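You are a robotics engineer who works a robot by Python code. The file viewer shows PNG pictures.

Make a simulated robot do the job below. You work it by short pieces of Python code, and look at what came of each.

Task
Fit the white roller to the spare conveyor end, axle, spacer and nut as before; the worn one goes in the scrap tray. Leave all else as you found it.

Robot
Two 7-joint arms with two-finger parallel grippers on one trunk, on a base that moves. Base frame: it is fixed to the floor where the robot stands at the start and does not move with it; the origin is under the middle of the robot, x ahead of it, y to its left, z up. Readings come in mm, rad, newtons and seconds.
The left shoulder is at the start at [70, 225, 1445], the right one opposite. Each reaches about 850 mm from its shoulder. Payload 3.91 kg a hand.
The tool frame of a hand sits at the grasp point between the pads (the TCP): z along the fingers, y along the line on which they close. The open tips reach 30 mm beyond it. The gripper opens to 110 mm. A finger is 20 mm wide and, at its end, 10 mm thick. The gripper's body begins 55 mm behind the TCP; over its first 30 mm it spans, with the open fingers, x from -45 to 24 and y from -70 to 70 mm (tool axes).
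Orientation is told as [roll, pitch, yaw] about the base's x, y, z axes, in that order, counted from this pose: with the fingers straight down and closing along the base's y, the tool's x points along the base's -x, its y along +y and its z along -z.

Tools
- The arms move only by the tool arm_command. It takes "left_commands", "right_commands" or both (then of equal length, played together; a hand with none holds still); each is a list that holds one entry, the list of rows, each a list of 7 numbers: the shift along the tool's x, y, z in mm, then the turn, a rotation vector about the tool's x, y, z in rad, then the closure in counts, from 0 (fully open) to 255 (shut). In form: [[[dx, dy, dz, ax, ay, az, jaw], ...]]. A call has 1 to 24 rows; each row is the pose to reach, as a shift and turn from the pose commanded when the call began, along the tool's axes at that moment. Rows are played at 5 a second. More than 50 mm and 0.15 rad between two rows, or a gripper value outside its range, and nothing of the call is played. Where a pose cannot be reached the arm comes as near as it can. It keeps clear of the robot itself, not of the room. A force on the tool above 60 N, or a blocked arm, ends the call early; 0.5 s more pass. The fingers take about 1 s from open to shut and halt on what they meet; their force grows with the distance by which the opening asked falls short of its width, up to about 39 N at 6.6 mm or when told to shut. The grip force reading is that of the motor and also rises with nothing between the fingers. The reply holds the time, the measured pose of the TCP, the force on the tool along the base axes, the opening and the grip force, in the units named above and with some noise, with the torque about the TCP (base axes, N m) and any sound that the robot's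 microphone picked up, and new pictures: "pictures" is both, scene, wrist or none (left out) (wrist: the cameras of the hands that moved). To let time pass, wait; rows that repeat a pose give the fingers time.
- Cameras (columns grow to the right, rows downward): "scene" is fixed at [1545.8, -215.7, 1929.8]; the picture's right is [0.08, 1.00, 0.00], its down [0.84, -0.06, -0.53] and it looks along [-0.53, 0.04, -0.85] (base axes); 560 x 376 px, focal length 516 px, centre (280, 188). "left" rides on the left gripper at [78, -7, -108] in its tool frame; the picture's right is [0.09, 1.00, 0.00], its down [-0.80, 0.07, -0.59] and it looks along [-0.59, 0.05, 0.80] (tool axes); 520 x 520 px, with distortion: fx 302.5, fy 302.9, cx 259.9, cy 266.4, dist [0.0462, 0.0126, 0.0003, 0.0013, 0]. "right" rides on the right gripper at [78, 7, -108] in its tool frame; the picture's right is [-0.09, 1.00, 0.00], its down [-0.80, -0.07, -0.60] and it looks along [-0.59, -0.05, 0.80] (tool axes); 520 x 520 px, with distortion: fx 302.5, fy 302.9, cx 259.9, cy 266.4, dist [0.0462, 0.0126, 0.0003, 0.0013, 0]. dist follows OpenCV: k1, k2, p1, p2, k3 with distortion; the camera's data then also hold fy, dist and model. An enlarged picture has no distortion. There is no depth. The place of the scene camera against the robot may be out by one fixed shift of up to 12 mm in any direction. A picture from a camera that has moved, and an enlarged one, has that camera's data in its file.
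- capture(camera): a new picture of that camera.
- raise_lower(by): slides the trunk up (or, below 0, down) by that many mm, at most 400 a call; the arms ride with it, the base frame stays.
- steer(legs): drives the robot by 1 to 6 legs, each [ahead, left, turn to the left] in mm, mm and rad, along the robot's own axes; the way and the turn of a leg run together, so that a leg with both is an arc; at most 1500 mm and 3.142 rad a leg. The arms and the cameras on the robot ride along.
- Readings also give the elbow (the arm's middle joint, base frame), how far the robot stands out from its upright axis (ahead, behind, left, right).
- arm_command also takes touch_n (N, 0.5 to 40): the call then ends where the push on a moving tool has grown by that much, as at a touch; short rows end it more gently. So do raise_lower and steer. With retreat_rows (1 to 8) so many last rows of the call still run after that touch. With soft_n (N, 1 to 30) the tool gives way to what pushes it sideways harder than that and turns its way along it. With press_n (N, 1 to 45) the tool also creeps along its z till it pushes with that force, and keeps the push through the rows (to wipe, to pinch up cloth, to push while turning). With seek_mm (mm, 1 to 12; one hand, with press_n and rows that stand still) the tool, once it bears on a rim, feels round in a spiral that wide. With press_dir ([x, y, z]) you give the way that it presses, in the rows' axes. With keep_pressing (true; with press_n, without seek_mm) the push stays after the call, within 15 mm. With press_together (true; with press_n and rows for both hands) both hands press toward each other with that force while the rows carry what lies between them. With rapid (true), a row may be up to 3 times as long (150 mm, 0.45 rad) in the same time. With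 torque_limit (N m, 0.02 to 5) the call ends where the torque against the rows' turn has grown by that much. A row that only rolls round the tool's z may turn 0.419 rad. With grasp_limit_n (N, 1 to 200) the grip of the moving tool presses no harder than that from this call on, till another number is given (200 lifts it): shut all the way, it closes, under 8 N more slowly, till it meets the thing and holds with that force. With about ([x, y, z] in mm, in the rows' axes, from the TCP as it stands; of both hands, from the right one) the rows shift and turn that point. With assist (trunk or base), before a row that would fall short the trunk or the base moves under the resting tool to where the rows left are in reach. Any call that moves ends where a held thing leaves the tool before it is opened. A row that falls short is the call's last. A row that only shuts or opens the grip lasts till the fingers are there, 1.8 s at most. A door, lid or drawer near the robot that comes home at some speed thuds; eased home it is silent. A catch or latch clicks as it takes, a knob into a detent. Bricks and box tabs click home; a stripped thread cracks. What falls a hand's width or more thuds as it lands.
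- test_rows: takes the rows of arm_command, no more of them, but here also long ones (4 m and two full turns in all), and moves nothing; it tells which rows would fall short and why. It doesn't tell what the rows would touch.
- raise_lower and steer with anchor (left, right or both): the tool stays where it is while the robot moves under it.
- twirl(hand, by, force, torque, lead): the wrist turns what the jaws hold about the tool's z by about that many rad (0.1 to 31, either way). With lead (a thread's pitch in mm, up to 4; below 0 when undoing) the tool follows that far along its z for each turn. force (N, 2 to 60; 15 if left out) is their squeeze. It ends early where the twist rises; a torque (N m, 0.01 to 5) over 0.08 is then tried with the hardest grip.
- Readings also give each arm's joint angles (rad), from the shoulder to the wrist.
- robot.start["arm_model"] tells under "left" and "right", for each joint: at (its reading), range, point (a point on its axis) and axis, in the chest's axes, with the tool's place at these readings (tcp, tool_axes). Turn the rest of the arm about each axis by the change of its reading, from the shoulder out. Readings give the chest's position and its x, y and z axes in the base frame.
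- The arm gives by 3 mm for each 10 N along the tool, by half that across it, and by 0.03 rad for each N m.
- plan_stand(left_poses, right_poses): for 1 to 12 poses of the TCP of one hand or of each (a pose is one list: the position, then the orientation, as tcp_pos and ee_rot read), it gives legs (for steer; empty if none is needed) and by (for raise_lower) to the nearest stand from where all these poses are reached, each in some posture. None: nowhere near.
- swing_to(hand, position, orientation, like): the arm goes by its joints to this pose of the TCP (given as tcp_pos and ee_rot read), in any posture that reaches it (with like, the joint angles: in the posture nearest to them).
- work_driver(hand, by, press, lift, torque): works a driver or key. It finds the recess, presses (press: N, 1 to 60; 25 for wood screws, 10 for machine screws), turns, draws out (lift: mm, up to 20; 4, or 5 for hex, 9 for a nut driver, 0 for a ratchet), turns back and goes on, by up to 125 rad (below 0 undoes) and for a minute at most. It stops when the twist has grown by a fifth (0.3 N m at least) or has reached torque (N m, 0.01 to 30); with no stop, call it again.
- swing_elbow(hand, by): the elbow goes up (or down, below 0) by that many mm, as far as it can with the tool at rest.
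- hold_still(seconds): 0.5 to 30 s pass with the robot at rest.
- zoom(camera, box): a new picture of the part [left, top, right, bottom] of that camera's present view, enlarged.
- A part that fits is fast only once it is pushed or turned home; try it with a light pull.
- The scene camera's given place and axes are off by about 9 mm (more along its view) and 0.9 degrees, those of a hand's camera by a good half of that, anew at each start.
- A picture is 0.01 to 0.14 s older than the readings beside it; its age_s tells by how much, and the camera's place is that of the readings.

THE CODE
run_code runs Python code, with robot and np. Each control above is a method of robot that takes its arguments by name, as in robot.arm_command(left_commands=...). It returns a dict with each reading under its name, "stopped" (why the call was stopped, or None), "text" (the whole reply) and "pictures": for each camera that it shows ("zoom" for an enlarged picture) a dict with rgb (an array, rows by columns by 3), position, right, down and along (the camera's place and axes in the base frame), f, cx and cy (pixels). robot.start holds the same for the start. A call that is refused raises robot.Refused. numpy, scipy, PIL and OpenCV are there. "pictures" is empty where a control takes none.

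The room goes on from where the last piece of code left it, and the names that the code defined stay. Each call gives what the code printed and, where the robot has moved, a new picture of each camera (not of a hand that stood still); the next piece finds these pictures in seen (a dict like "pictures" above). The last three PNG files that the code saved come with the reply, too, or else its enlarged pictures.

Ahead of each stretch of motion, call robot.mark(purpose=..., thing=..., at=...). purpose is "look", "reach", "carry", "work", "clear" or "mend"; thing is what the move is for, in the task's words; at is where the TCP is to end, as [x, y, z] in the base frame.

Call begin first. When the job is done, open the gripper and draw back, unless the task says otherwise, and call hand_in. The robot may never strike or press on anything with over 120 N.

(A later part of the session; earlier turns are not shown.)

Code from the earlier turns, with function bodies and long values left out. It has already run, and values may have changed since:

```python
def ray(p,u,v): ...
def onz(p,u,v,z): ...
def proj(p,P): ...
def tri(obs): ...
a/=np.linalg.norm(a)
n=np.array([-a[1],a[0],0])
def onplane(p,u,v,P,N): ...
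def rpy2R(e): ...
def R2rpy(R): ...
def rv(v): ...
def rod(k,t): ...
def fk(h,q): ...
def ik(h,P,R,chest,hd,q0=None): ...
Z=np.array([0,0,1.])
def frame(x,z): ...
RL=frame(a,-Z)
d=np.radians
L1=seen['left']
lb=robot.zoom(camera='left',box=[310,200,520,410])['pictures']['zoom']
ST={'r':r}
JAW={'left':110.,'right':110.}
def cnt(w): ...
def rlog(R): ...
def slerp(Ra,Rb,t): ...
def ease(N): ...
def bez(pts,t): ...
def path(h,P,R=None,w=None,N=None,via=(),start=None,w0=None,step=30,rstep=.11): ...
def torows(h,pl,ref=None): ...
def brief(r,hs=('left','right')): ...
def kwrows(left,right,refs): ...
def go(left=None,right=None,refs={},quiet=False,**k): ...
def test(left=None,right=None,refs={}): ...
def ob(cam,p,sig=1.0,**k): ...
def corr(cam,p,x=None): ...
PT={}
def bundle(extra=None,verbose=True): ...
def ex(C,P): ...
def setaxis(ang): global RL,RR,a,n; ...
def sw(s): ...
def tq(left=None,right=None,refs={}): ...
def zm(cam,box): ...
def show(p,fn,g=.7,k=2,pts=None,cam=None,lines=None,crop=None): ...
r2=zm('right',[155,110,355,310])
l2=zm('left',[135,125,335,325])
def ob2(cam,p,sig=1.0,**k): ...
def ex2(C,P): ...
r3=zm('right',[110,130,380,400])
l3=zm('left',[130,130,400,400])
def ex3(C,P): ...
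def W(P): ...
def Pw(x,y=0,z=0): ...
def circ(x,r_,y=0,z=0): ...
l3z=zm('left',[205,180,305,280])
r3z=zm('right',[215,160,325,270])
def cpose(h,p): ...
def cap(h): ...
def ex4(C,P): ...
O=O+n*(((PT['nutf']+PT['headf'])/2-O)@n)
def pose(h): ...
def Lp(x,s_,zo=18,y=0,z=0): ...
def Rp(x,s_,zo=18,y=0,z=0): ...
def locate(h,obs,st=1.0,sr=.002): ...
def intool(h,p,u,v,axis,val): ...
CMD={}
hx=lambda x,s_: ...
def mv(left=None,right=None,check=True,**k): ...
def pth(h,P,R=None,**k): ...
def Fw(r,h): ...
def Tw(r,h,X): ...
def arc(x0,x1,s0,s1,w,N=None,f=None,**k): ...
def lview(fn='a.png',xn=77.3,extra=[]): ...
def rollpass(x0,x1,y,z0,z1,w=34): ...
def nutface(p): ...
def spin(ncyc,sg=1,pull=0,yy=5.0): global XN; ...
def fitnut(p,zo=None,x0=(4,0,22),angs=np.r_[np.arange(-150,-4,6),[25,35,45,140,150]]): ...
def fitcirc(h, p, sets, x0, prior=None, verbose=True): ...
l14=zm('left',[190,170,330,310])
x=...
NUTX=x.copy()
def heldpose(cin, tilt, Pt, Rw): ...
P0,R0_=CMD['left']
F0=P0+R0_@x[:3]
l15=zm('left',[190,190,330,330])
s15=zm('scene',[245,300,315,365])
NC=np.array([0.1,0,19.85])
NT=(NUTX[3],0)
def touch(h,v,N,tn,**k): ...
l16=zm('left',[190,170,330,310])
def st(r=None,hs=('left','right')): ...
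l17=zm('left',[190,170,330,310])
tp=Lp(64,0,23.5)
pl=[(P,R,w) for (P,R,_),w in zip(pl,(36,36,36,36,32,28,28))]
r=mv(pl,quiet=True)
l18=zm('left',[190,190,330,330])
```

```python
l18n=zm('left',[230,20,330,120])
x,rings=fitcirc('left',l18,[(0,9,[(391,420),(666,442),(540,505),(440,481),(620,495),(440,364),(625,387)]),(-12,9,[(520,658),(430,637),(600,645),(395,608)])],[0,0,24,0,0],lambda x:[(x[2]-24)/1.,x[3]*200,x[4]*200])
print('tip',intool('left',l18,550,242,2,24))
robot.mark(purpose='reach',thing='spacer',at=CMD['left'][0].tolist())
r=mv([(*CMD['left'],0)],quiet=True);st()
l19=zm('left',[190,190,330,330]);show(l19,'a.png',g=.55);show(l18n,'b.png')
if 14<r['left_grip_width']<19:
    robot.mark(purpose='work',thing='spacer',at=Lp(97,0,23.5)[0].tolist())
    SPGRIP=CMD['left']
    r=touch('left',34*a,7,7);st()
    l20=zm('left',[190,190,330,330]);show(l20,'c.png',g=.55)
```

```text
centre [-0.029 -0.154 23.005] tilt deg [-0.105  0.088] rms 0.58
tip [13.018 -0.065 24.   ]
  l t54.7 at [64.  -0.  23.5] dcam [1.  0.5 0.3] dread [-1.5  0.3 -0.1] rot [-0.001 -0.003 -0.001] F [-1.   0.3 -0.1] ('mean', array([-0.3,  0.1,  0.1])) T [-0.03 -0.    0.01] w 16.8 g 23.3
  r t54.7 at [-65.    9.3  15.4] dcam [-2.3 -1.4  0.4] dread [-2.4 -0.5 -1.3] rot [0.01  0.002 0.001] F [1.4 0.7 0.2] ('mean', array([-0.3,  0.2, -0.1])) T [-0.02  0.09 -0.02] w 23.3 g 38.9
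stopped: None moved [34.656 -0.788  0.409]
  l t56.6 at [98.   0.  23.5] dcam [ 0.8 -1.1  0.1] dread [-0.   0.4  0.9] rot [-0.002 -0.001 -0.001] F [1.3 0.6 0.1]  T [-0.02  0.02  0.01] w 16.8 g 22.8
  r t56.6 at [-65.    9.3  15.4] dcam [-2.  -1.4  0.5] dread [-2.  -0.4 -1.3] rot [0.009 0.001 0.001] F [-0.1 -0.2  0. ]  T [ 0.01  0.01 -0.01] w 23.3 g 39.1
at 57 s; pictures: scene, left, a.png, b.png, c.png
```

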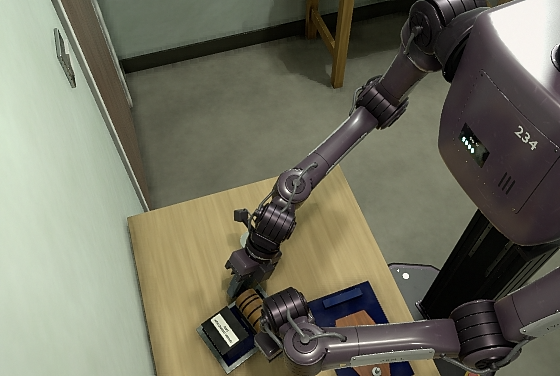

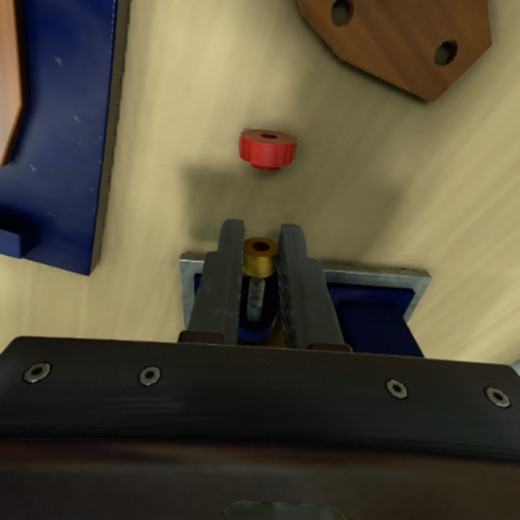

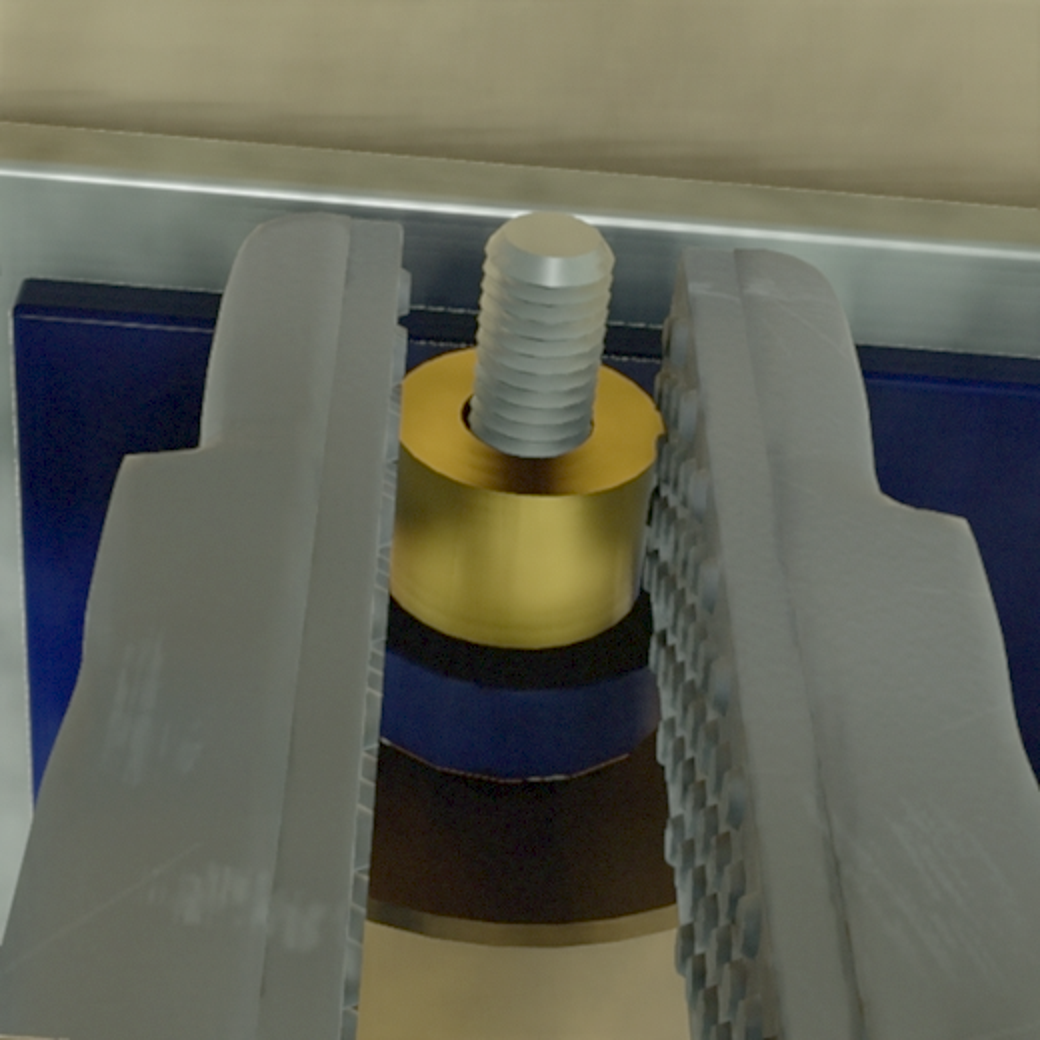

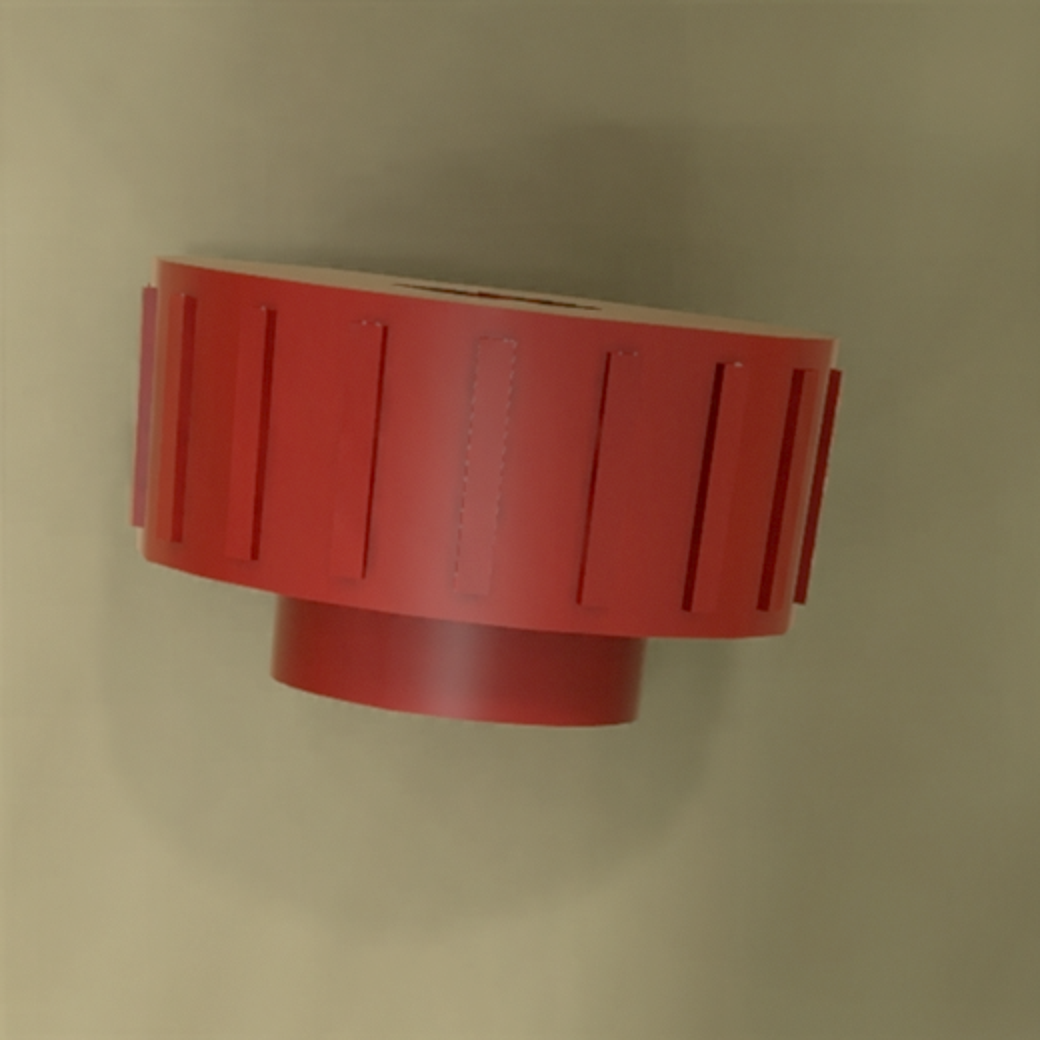

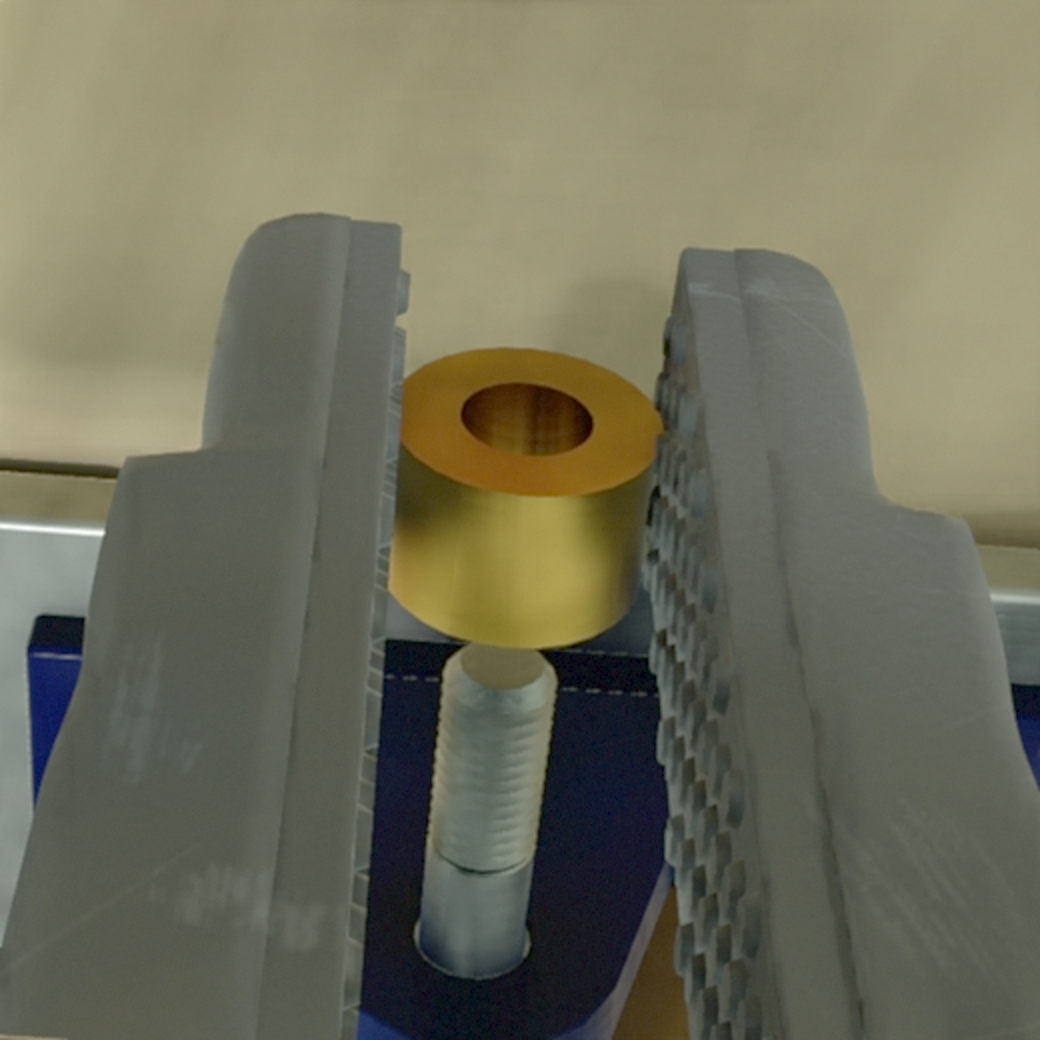

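```python
robot.mark(purpose='carry',thing='spacer',at=Lp(101,0,-14.5)[0].tolist())
r=mv(pth('left',*Lp(101,0,-10.5),N=4),quiet=True)
r=touch('left',-7*Z,6,2.5);st()
SPPOSE=CMD['left']
l21=zm('left',[190,190,330,330]);show(l21,'a.png',g=.55)
if r['stopped']:
    robot.mark(purpose='clear',thing='spacer',at=CMD['left'][0].tolist())
    r=mv([(*CMD['left'],27)],quiet=True);st(hs=['left']);l22=zm('left',[190,190,330,330]);show(l22,'b.png',g=.55)
```

```text
stopped: stopped in row 5 (left hand): the force on the tool changed by as much as was asked; the commanded pose now lies on the row's line, as far along as the tool got moved [-0.482 -0.067 -2.126]
  l t59.4 at [101.    0.  -12.6] dcam [-1.5  0.2 -0.9] dread [-0.7  0.1 -0.2] rot [-0.    -0.003  0.   ] F [0.4 1.2 0.6]  T [ 0.   -0.01 -0.01] w 16.8 g 22.5
  r t59.4 at [-65.    9.3  15.4] dcam [-2.1 -1.6  0.4] dread [-2.  -0.5 -1.3] rot [0.01  0.001 0.001] F [0.5 0.3 0.7]  T [-0.    0.02 -0.02] w 23.3 g 38.9
   >> stopped in row 5 (left hand): the force on the tool changed by as much as was asked; the commanded pose now lies on the row's line, as far along as the tool got
  l t60.2 at [101.    0.  -12.6] dcam [-0.8  0.3  0.1] dread [-1.9 -0.8 -0.1] rot [-0.002 -0.004 -0.002] F [ 0.1  0.2 -0.2] ('mean', array([-0. , -0.2, -0.4])) T [0.01 0.   0.  ] w 26.8 g 0.0
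at 60 s; pictures: scene, left, a.png, b.png
```

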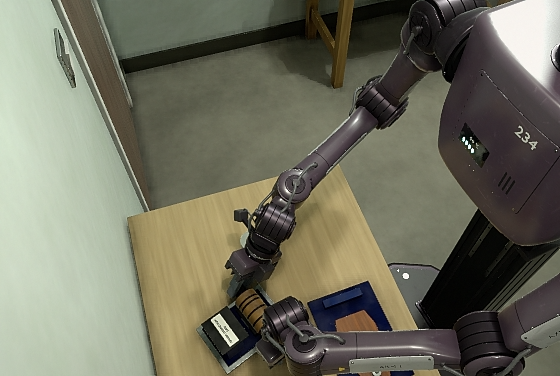

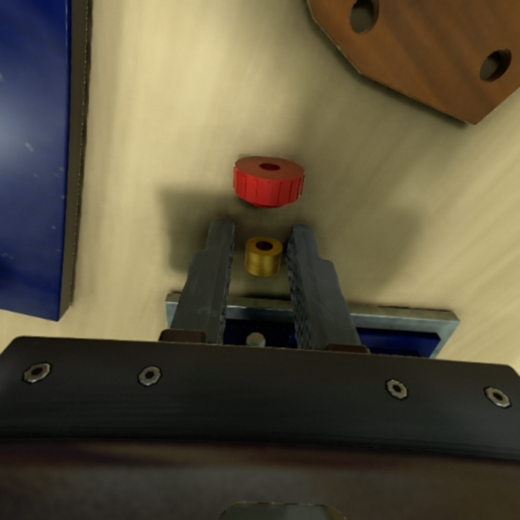

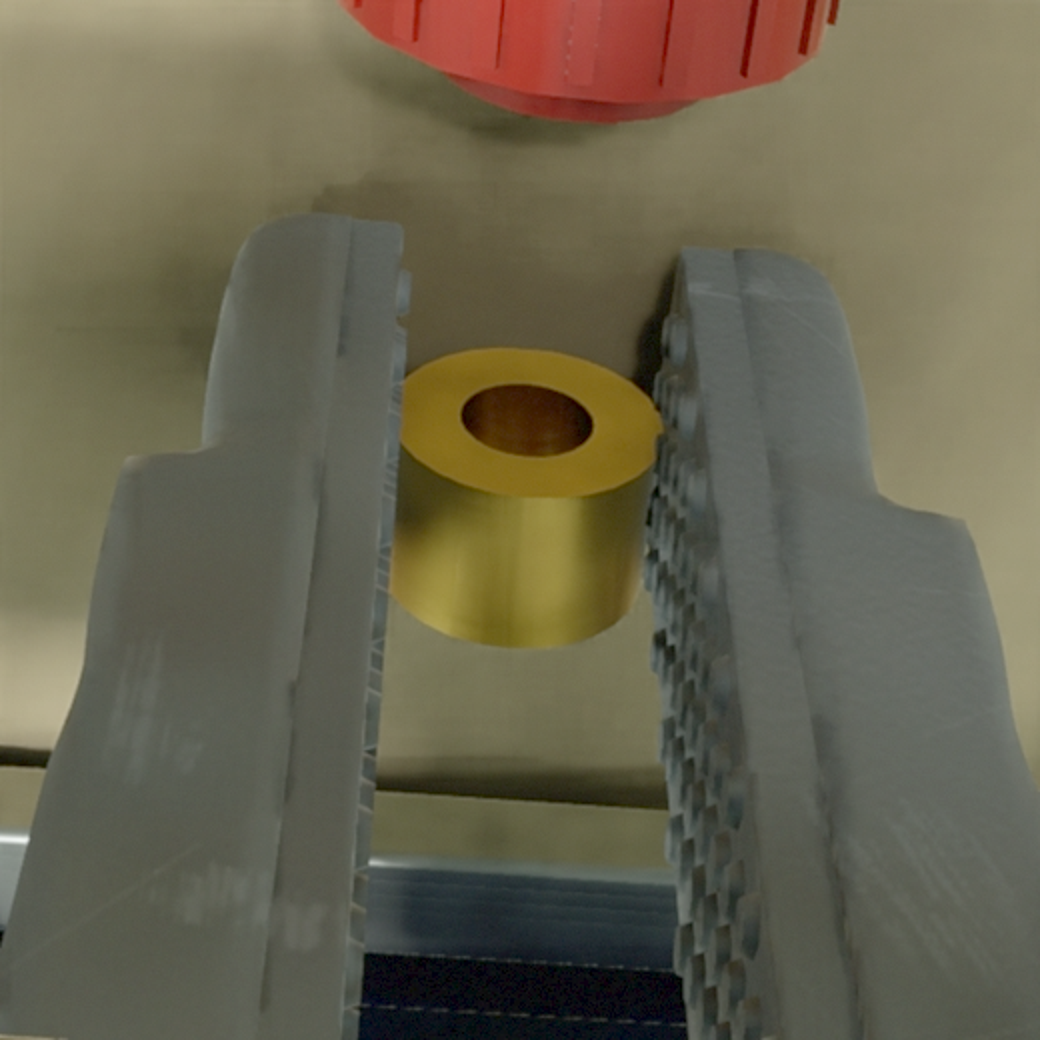

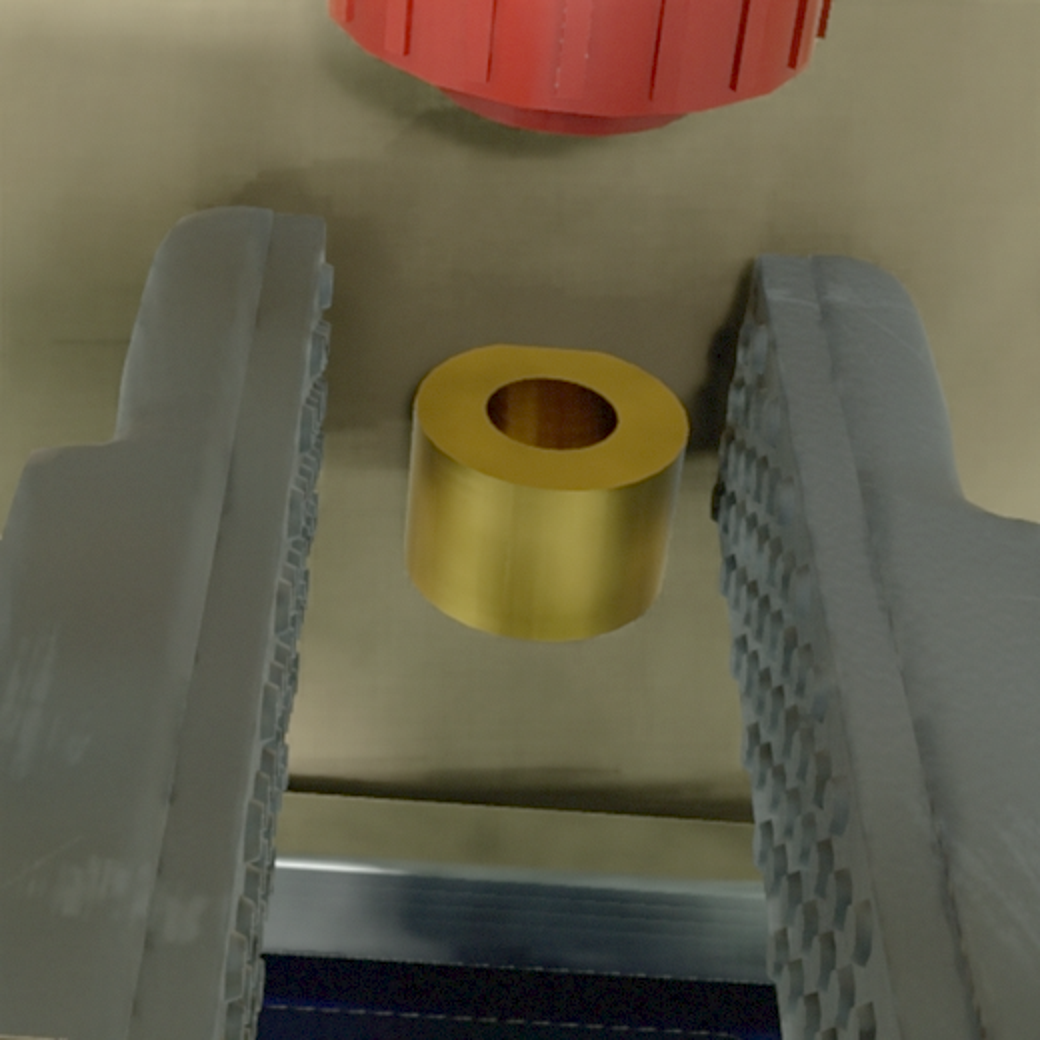

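```python
def T2(*o):
    X,e=tri([(corr(c,p),u/2-.25,v/2-.25) for c,p,u,v in o]);return W(X),np.round(e,1)
print('cradle head outer',T2(('right',r3z,838,494),('right',r2,836,328),('left',l3,305,728)))
print('cradle nut outer',T2(('right',r3,746,598),('left',l3z,34,746),('left',l2,203,419)))
for z in (-8,-10,-12): print(z,W(onz(corr('right',r3z),770/2,494/2,O[2]+z)))
for q in [(325,218),(265,208),(190,213),(135,320),(117,440),(30,455),(0,540)]: print(q,intool('left',l22,*q,0,10))
Lx=seen['left'];print([intool('left',Lx,2*u,2*v,0,10) for u,v in ((174,330),(162,331),(224,335))])
WC=np.array([PT['wtop'][0],PT['wtop'][1],O[2]-46+42]);print(W(PT['wtop']))
def wgrasp(az,beta,zo=20):
    h=np.cos(d(az))*a+np.sin(d(az))*n;z=h*np.sin(d(beta))-Z*np.cos(d(beta));R=frame(Z,z);return WC-zo*z,R
chest=np.array(r['chest position'])
for az in (-110,-135,-155):
  for beta in (50,60,70):
    P,R=wgrasp(az,beta);print(az,beta,ik('left',P,R,chest,-1.212,np.array([.4,0,-.5,1,-.5,-.7,-2.]))[0],end=' ')
    pl=[(*Lp(100,0,110),70)]+path('left',P-60*R[:,2]+30*Z,R,N=16,start=Lp(100,0,110),w=70)+[(P-30*R[:,2],R,70),(P,R,70)]
    pr=[(*Rp(-188,0),0)]*len(pl)
    print(tq(pl,pr,CMD)[:200])
```

```text
cradle head outer (array([-35.59 ,  28.797, -16.193]), array([0.4, 0.5, 0.8]))
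cradle nut outer (array([ 36.298,  29.236, -15.099]), array([0.4, 0.4, 0.7]))
-8 [-39.424  25.152  -8.   ]
-10 [-38.361  24.803 -10.   ]
-12 [-37.298  24.453 -12.   ]
(325, 218) [ 10.    -14.228  30.511]
(265, 208) [ 10.    -18.151  31.224]
(190, 213) [ 10.    -22.826  29.732]
(135, 320) [ 10.    -24.596  15.904]
(117, 440) [ 10.    -23.964   3.06 ]
(30, 455) [ 10.    -28.33    1.009]
(0, 540) [ 10.    -28.573  -6.829]
[array([ 10.  , -27.46, -39.9 ]), array([ 10.   , -30.706, -40.488]), array([ 10.   , -12.969, -40.803])]
[-128.136   82.307   36.49 ]
-110 50 [ 0.722 -0.351 -1.932  0.847  0.106 -1.129 -1.416] left hand would fall short: row 14, 15, 16, 17, 18, 19 (row 14: the arm would meet the other arm; short by 8.0 mm and 0.07 rad; the last pose is in reach with the trunk moved by -250.0 mm; with assist
-110 60 [ 0.653 -0.351 -2.064  0.796  0.502 -1.09  -1.651] left hand would fall short: row 14, 15, 16, 17, 18, 19 (row 14: the arm would meet the other arm; short by 18.0 mm and 0.157 rad; the last pose is in reach with the trunk moved by -250.0 mm; with assi
-110 70 [ 0.6   -0.351 -2.166  0.728  0.753 -1.01  -1.776] left hand would fall short: row 13, 14, 15, 16, 17, 18, 19 (row 13: the arm would meet the robot's body; short by 4.0 mm and 0.035 rad; the last pose is in reach with the trunk moved by -300.0 mm; wit
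-135 50 [ 0.989 -0.214 -2.157  1.105 -0.055 -0.821 -1.263] every row is in reach
-135 60 [ 0.805 -0.167 -2.141  1.03   0.422 -0.789 -1.698] every row is in reach
-135 70 [ 0.806 -0.276 -2.424  0.875  0.625 -0.829 -1.551] left hand would fall short: row 19 (row 19: the arm would meet the robot's body; short by 6.0 mm and 0.0 rad; the last pose is in reach with the trunk moved by -250.0 mm; with assist the robot looks f
-155 50 [ 0.939 -0.043 -2.013  1.156  0.026 -0.482 -1.733] every row is in reach
-155 60 [ 0.841 -0.019 -2.048  1.105  0.318 -0.398 -1.89 ] every row is in reach
-155 70 [ 0.84  -0.108 -2.298  0.955  0.614 -0.364 -1.756] every row is in reach
at 60 s; pictures: scene
```

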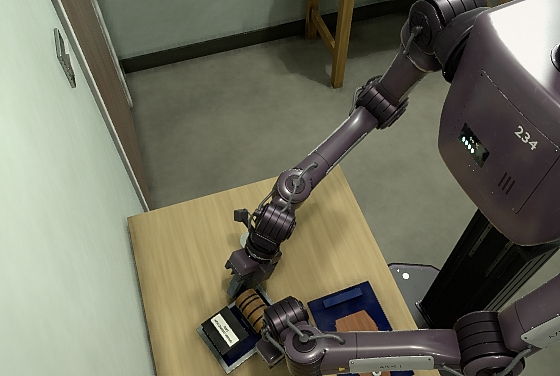

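```python
robot.mark(purpose='work',thing='axle',at=Rp(-188,0)[0].tolist())
pr=[(*Rp(x_,s_),0) for x_,s_ in ((-65.5,27),(-67,20),(-70,13),(-75,7),(-81,3),(-88,1),(-95,0),(-101,0))]
pl=pth('left',*Lp(85,3,75),N=8,via=[Pw(101,0,60)]);pl=[(P,R,w) for (P,R,_),w in zip(pl,(27,27,27,34,42,50,56,60))]
r=mv(pl,pr,quiet=True);st()
r20=zm('right',[180,190,330,340]);show(r20,'a.png',g=.55);l23=zm('left',[170,200,350,380]);show(l23,'b.png',g=.55)
```

```text
NOT PLAYED: left hand would fall short: row 5, 6, 7, 8 (row 5: the arm would meet the robot's body; short by 13.0 mm and 0.0 rad; another posture of the arm reaches the last pose; with assist the robot looks for a place from which the rows are in reach)
Traceback (most recent call last):
  File "code40", line 5, in <module>
    r=mv(pl,pr,quiet=True);st()
  File "code25", line 6, in mv
    if 'every row' not in t: print('NOT PLAYED:',t);raise RuntimeError(t)
                                                    ^^^^^^^^^^^^^^^^^^^^^
RuntimeError: left hand would fall short: row 5, 6, 7, 8 (row 5: the arm would meet the robot's body; short by 13.0 mm and 0.0 rad; another posture of the arm reaches the last pose; with assist the robot looks for a place from which the rows are in reach)
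at 60 s; pictures: scene
```

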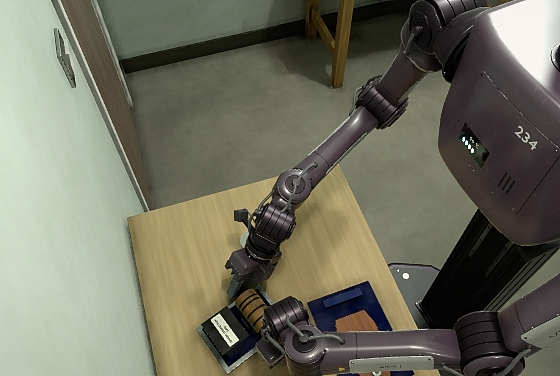

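```python
for s_ in (10,15,20,25):
    pl=pth('left',Pw(80,8,72),sw(s_)@RL,N=8,via=[Pw(101,3,60)]);pl=[(P,R,w) for (P,R,_),w in zip(pl,(27,27,27,34,42,50,56,60))]
    t=tq(pl,pr,CMD);print(s_,t[:150])
    if 'every row' in t: break
print([W(P+30*R[:,2]) for P,R,_ in pl])
r=mv(pl,pr,quiet=True);st();print(r['left_joint angles'])
r20=zm('right',[180,190,330,340]);show(r20,'a.png',g=.55);l23=zm('left',[170,200,350,380]);show(l23,'b.png',g=.55)
```

```text
10 every row is in reach
[array([100.852,   0.078, -30.851]), array([100.134,   0.238, -15.604]), array([98.49 ,  0.504,  0.397]), array([95.75 ,  0.885, 14.958]), array([92.01 ,  1.364, 26.653]), array([87.665,  1.892, 34.913]), array([83.379,  2.398, 39.939]), array([80.   ,  2.791, 42.456])]
  l t62.3 at [80.  8. 72.] dcam [ 0.6  1.4 -0.3] dread [-0.3  1.4 -0.5] rot [-0.003  0.003 -0.003] F [-0.3 -0.5  0.2]  T [ 0.04  0.01 -0.03] w 59.2 g 0.1
  r t62.3 at [-101.   -0.   18.] dcam [-1.2 -0.2 -1.1] dread [-0.8 -0.  -0.8] rot [ 0.007 -0.001 -0.002] F [-1.2  1.3  0.1]  T [ 0.02 -0.01  0.01] w 23.3 g 38.8
[0.363, -0.094, -0.475, 1.358, -1.183, -1.6, 0.311]
at 62 s; pictures: scene, right, left, a.png, b.png
```

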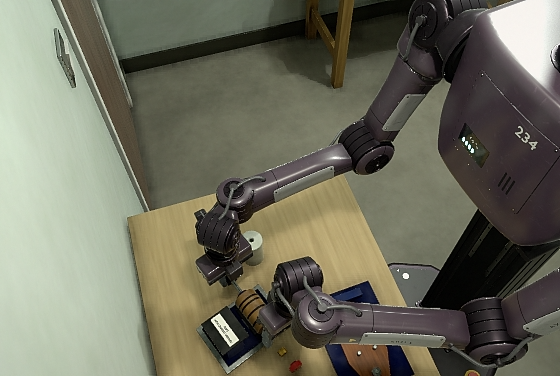

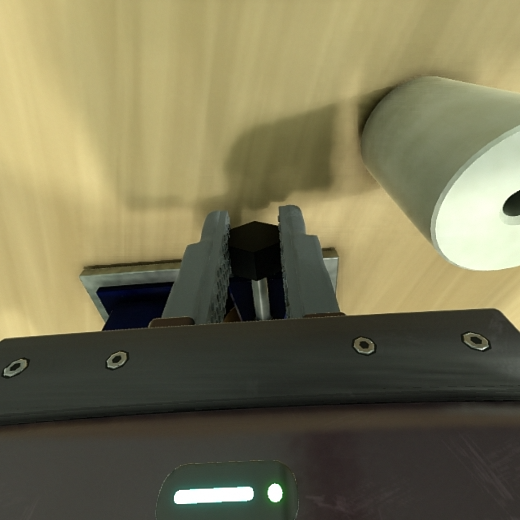

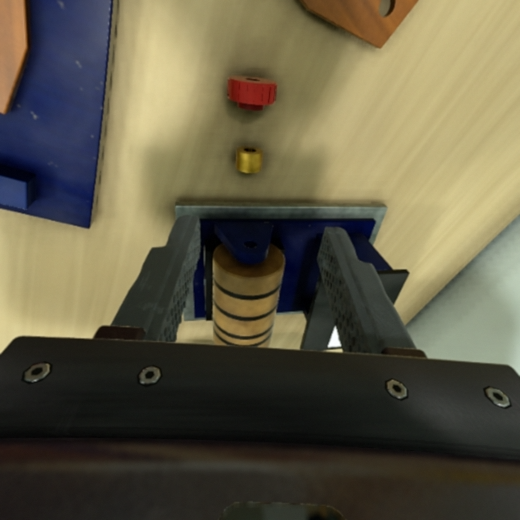

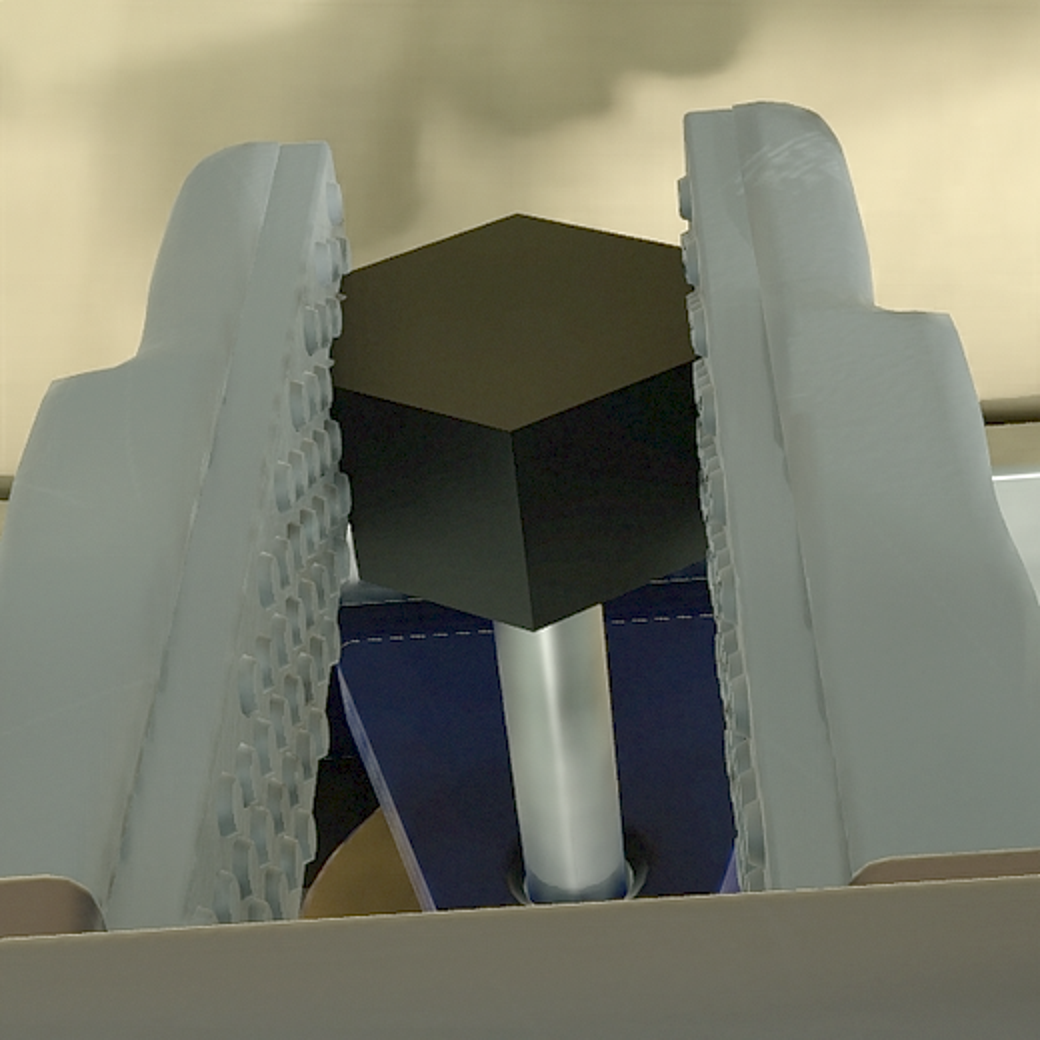

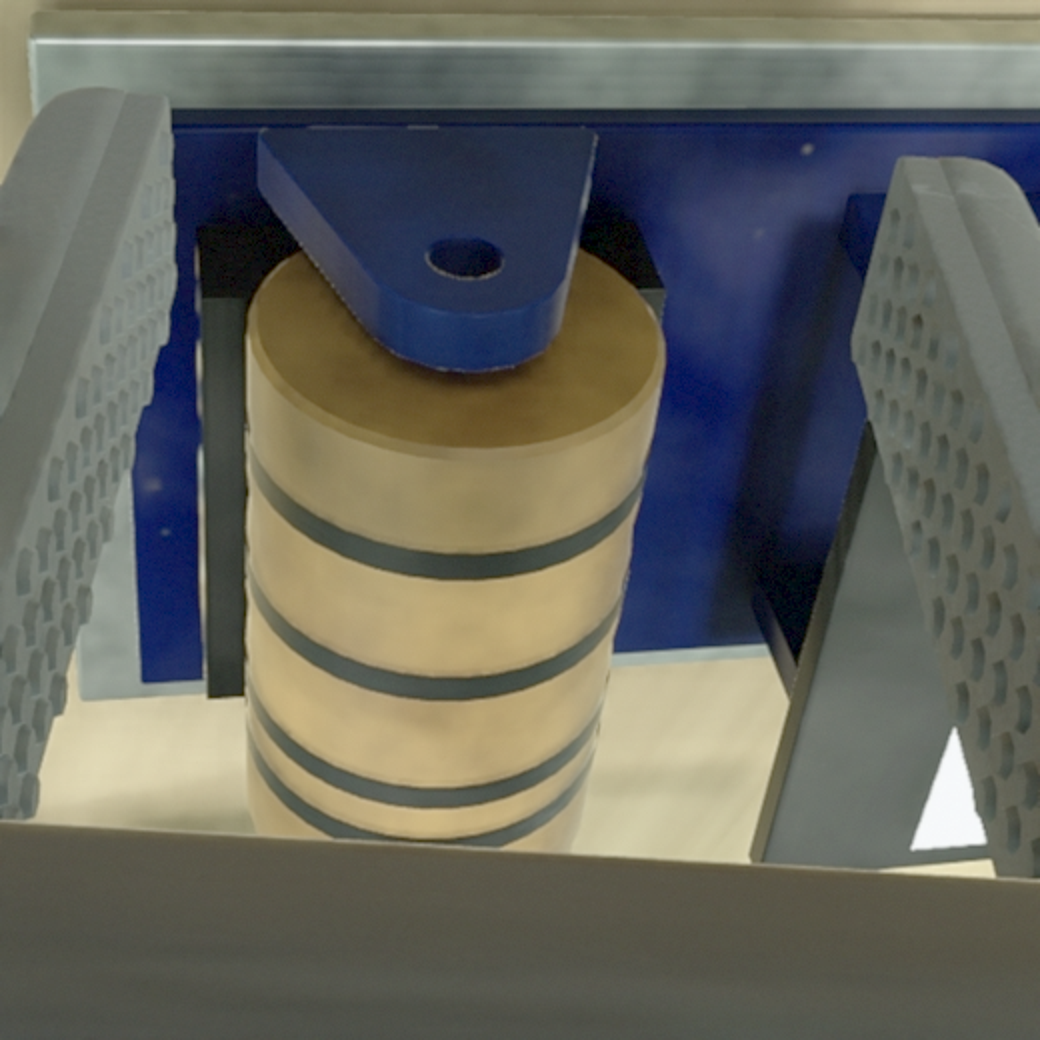

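```python
robot.mark(purpose='work',thing='axle',at=Rp(-187.5,0)[0].tolist())
pr=pth('right',*Rp(-187.5,0),N=10)
pl=pth('left',*Lp(0,6,20.5),N=10,via=[Pw(15,6,68)])
r=mv(pl,pr,quiet=True);st();print(r['left_joint angles'])
r21=zm('right',[180,190,330,340]);s21=zm('scene',[180,235,290,325]);show(s21,'a.png',g=.7);l24=zm('left',[140,100,400,360]);show(l24,'b.png',g=.55,cam='left',lines=[circ(51.3,12),circ(43.3,12),circ(41.5,25)])
```

```text
l t64.6 at [ 0.   2.1 20.4] dcam [-0.3  0.2  0.2] dread [-0.8 -0.7 -1.3] rot [-0.     0.002  0.002] F [ 0.5 -0.5 -0.4]  T [ 0.02  0.03 -0.03] w 59.2 g 0.1
  r t64.6 at [-187.5   -0.    18. ] dcam [-2.3 -1.6 -0.7] dread [-1.5 -0.9 -1.4] rot [ 0.008 -0.002  0.004] F [-0.4  1.4 -0.3]  T [-0.    0.03  0.19] w 23.3 g 39.3
[0.627, -0.195, -0.754, 0.862, -0.852, -1.299, 0.229]
at 65 s; pictures: scene, right, left, a.png, b.png
```

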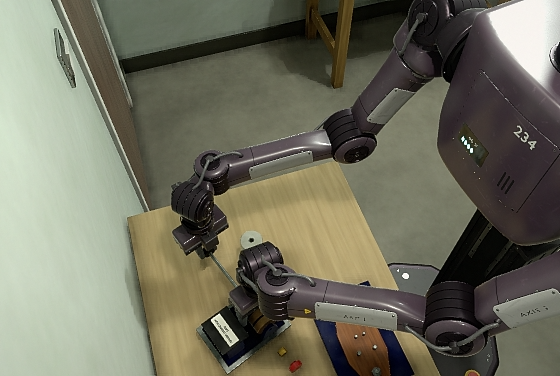

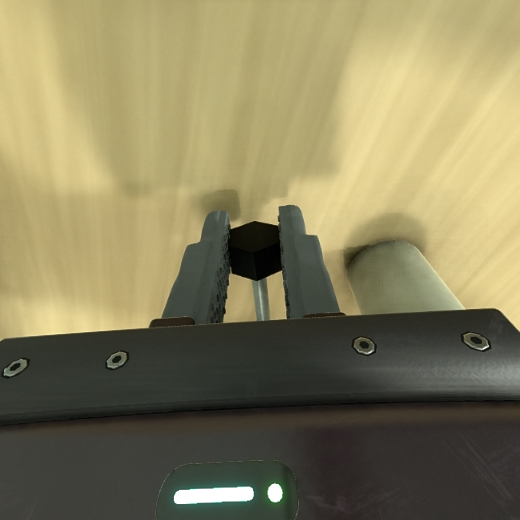

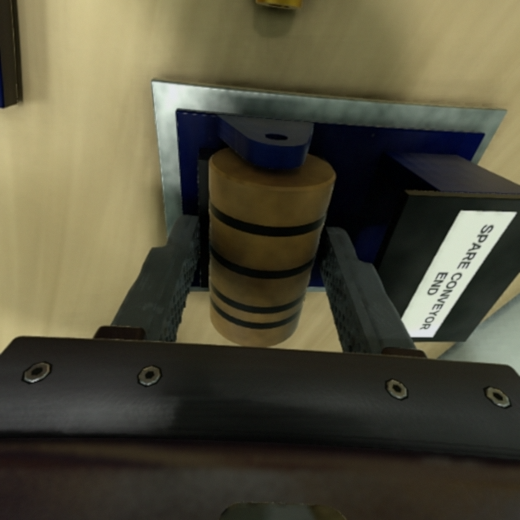

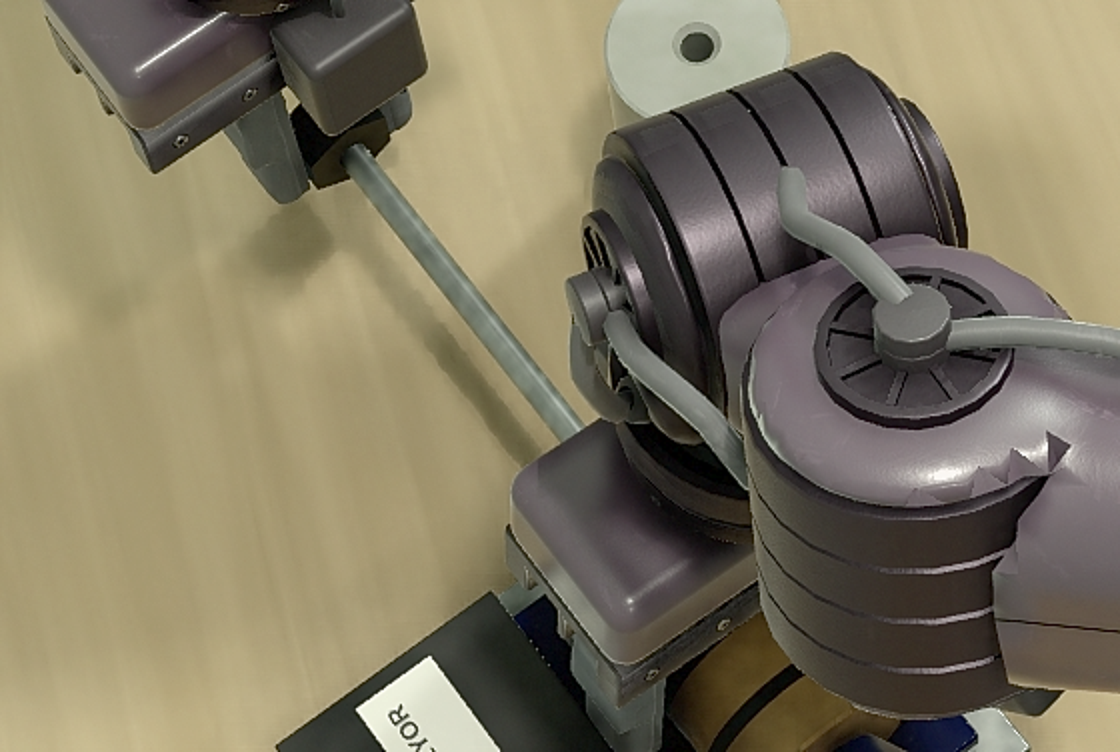

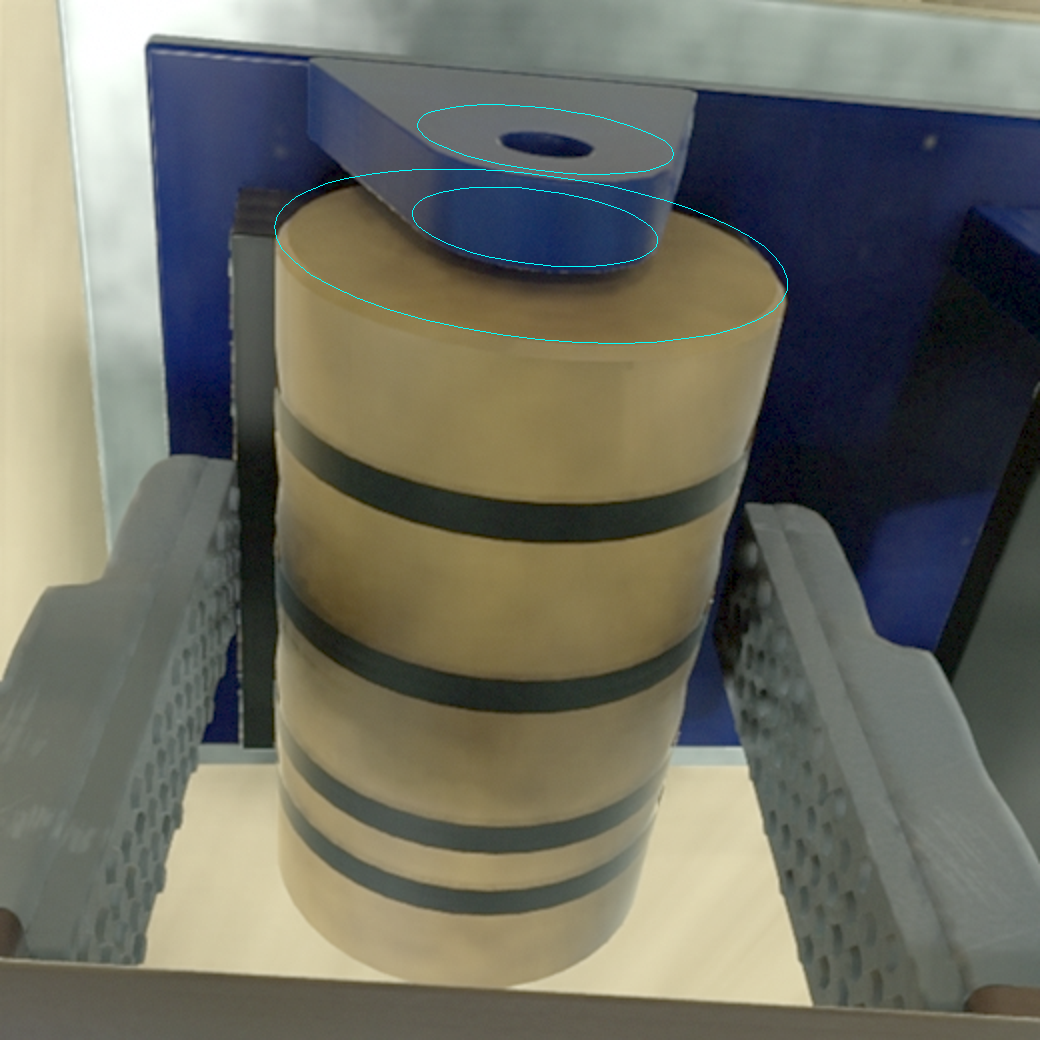

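```python
def edge_x(h,p,u,v,r_,z=0,y=0):
    o,dd=ray(corr(h,p),u/2-.25,v/2-.25);o=W(o)-[0,y,z];dd=W(O+dd)
    A=dd[1:]@dd[1:];B=o[1:]@dd[1:];C_=o[1:]@o[1:]-r_**2;t=(-B-np.sqrt(B*B-A*C_))/A;return o[0]+t*dd[0]
for z in (0,-1,-2): print(z,edge_x('left',l24,600,362,25,z),edge_x('left',l24,470,985,25,z),edge_x('left',l24,570,273,12))
robot.mark(purpose='reach',thing='worn roller',at=CMD['left'][0].tolist())
r=mv([(*CMD['left'],0)],quiet=True,grasp_limit_n=200);st(hs=['left'])
robot.mark(purpose='carry',thing='worn roller',at=[1530,-320,880])
r=touch('left',12*Z,4,9);st()
l25=zm('left',[140,100,400,360]);show(l25,'b.png',g=.55)
```

```text
0 39.864505360321786 -40.050134122958454 42.73436299030568
-1 39.440229147678444 -41.29960645972825 42.73436299030568
-2 39.01470065348375 -42.55158622357136 42.73436299030568
  l t65.8 at [ 0.   2.1 20.4] dcam [ 0.3  1.4 -0.4] dread [0.2 0.4 0.5] rot [-0.006 -0.003  0.002] F [ 0.2 -1.1  1.1] ('mean', array([ 0.7, -0.7,  0.3])) T [-0.01 -0.05 -0.04] w 49.1 g 38.9
stopped: None moved [-0.792 -0.061 11.134]
  l t67.0 at [ 0.   2.1 32.4] dcam [ 0.2 -0.3 -1.4] dread [-1.3  1.9 -0.3] rot [-0.005 -0.002  0.003] F [ 2.7  0.3 -2.2]  T [ 0.   -0.01 -0.03] w 49.1 g 38.4
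  r t67.0 at [-187.5   -0.    18. ] dcam [-2.6 -0.6  0.1] dread [-1.2 -1.9  0.5] rot [0.006 0.002 0.002] F [-0.4  1.7 -0.2]  T [-0.03  0.07  0.12] w 23.3 g 39.5
at 67 s; pictures: scene, left, b.png
```

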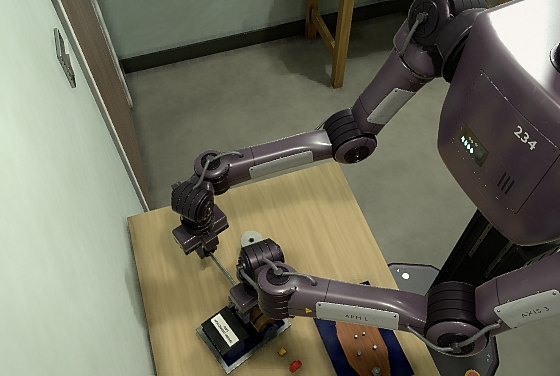

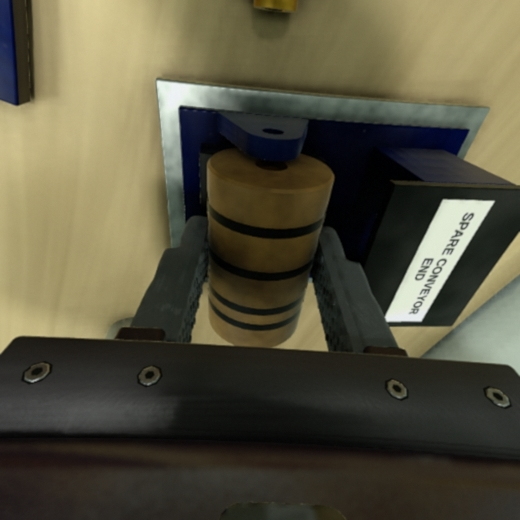

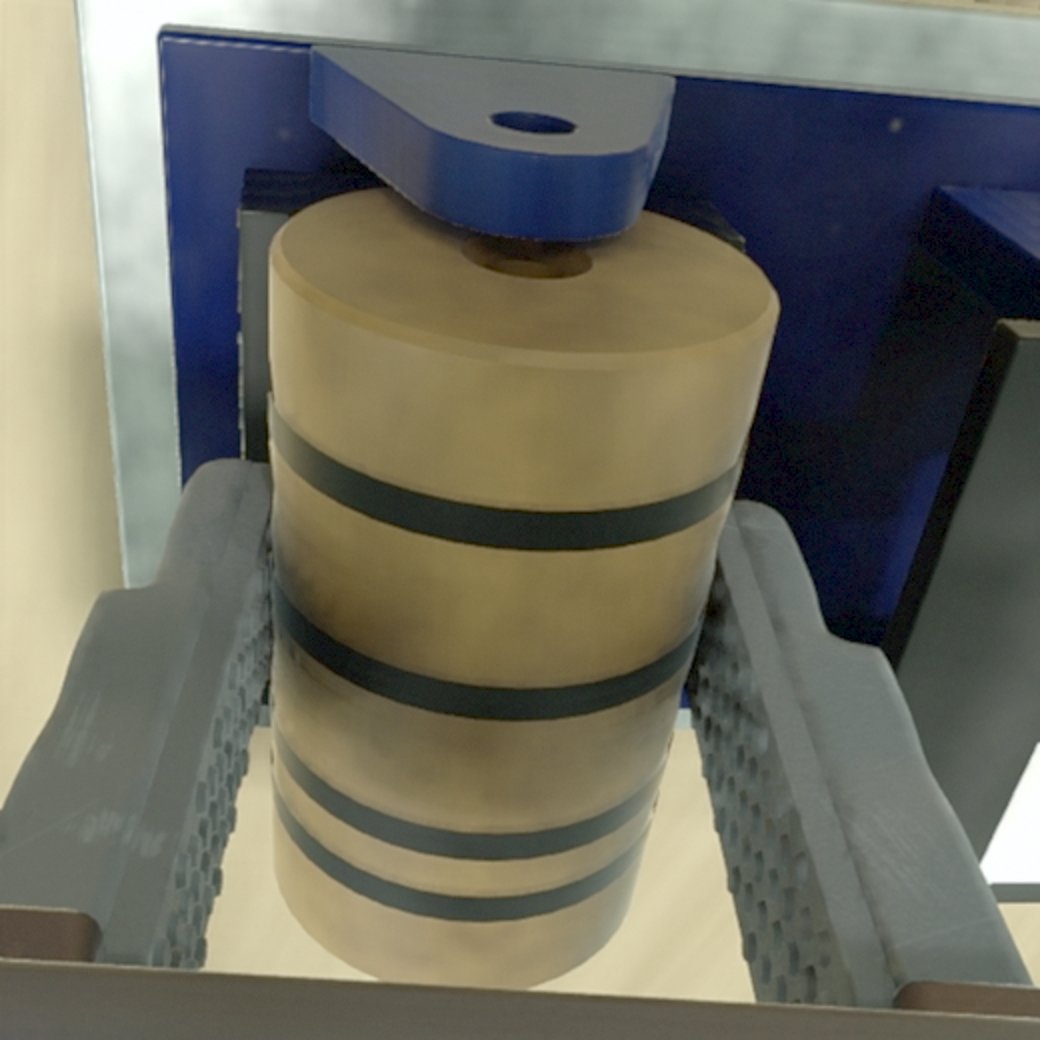

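```python
q=corr('left',lb)
for z in (800,815,830):
    print(z,[ (onz(q,u,v,z)[:2].round(),W(onz(q,u,v,z))[:2].round()) for u,v in ((60,321),(235,345),(140,345),(35,374))])
show(lb,'a.png',g=.6,k=4,crop=[0,280,300,420])
print('others',[W(onz(corr('left',L1),u,v,808))[:2].round() for u,v in ((247,124),(228,250),(201,241),(287,145),(355,230),(487,268),(400,170),(348,78))])
for s_ in (20,30,35):
    way=Pw(285,-150,120)
    pl=[(CMD['left'][0]+.6*a+dz*Z,sw(s2)@RL,0) for dz,s2 in ((8,7),(22,9),(38,12))]
    pl+=path('left',way,sw(s_)@RL,w=0,w0=0,N=12,start=pl[-1][:2],via=[Pw(5,0,130),Pw(230,-20,125)])
    pl+=path('left',Pw(300,-280,60),sw(s_)@RL,w=0,w0=0,N=5,start=pl[-1][:2])+[(Pw(300,-280,5),sw(s_)@RL,0)]
    print(s_,tq(pl,None,CMD))
```

```text
800 [(array([1490., -266.]), array([ 273., -209.])), (array([1572., -246.]), array([ 352., -236.])), (array([1532., -264.]), array([ 309., -230.])), (array([1500., -302.]), array([ 262., -244.]))]
815 [(array([1478., -254.]), array([ 270., -192.])), (array([1554., -234.]), array([ 344., -217.])), (array([1517., -252.]), array([ 304., -212.])), (array([1487., -287.]), array([ 259., -225.]))]
830 [(array([1466., -241.]), array([ 266., -175.])), (array([1537., -223.]), array([ 336., -198.])), (array([1503., -239.]), array([ 298., -193.])), (array([1475., -272.]), array([ 257., -205.]))]
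others [array([213.,   9.]), array([182., -87.]), array([161., -76.]), array([239.,  -7.]), array([290., -82.]), array([ 407., -137.]), array([319., -36.]), array([278.,  26.])]
20 every row is in reach
30 every row is in reach
35 every row is in reach
at 67 s; pictures: scene, a.png
```

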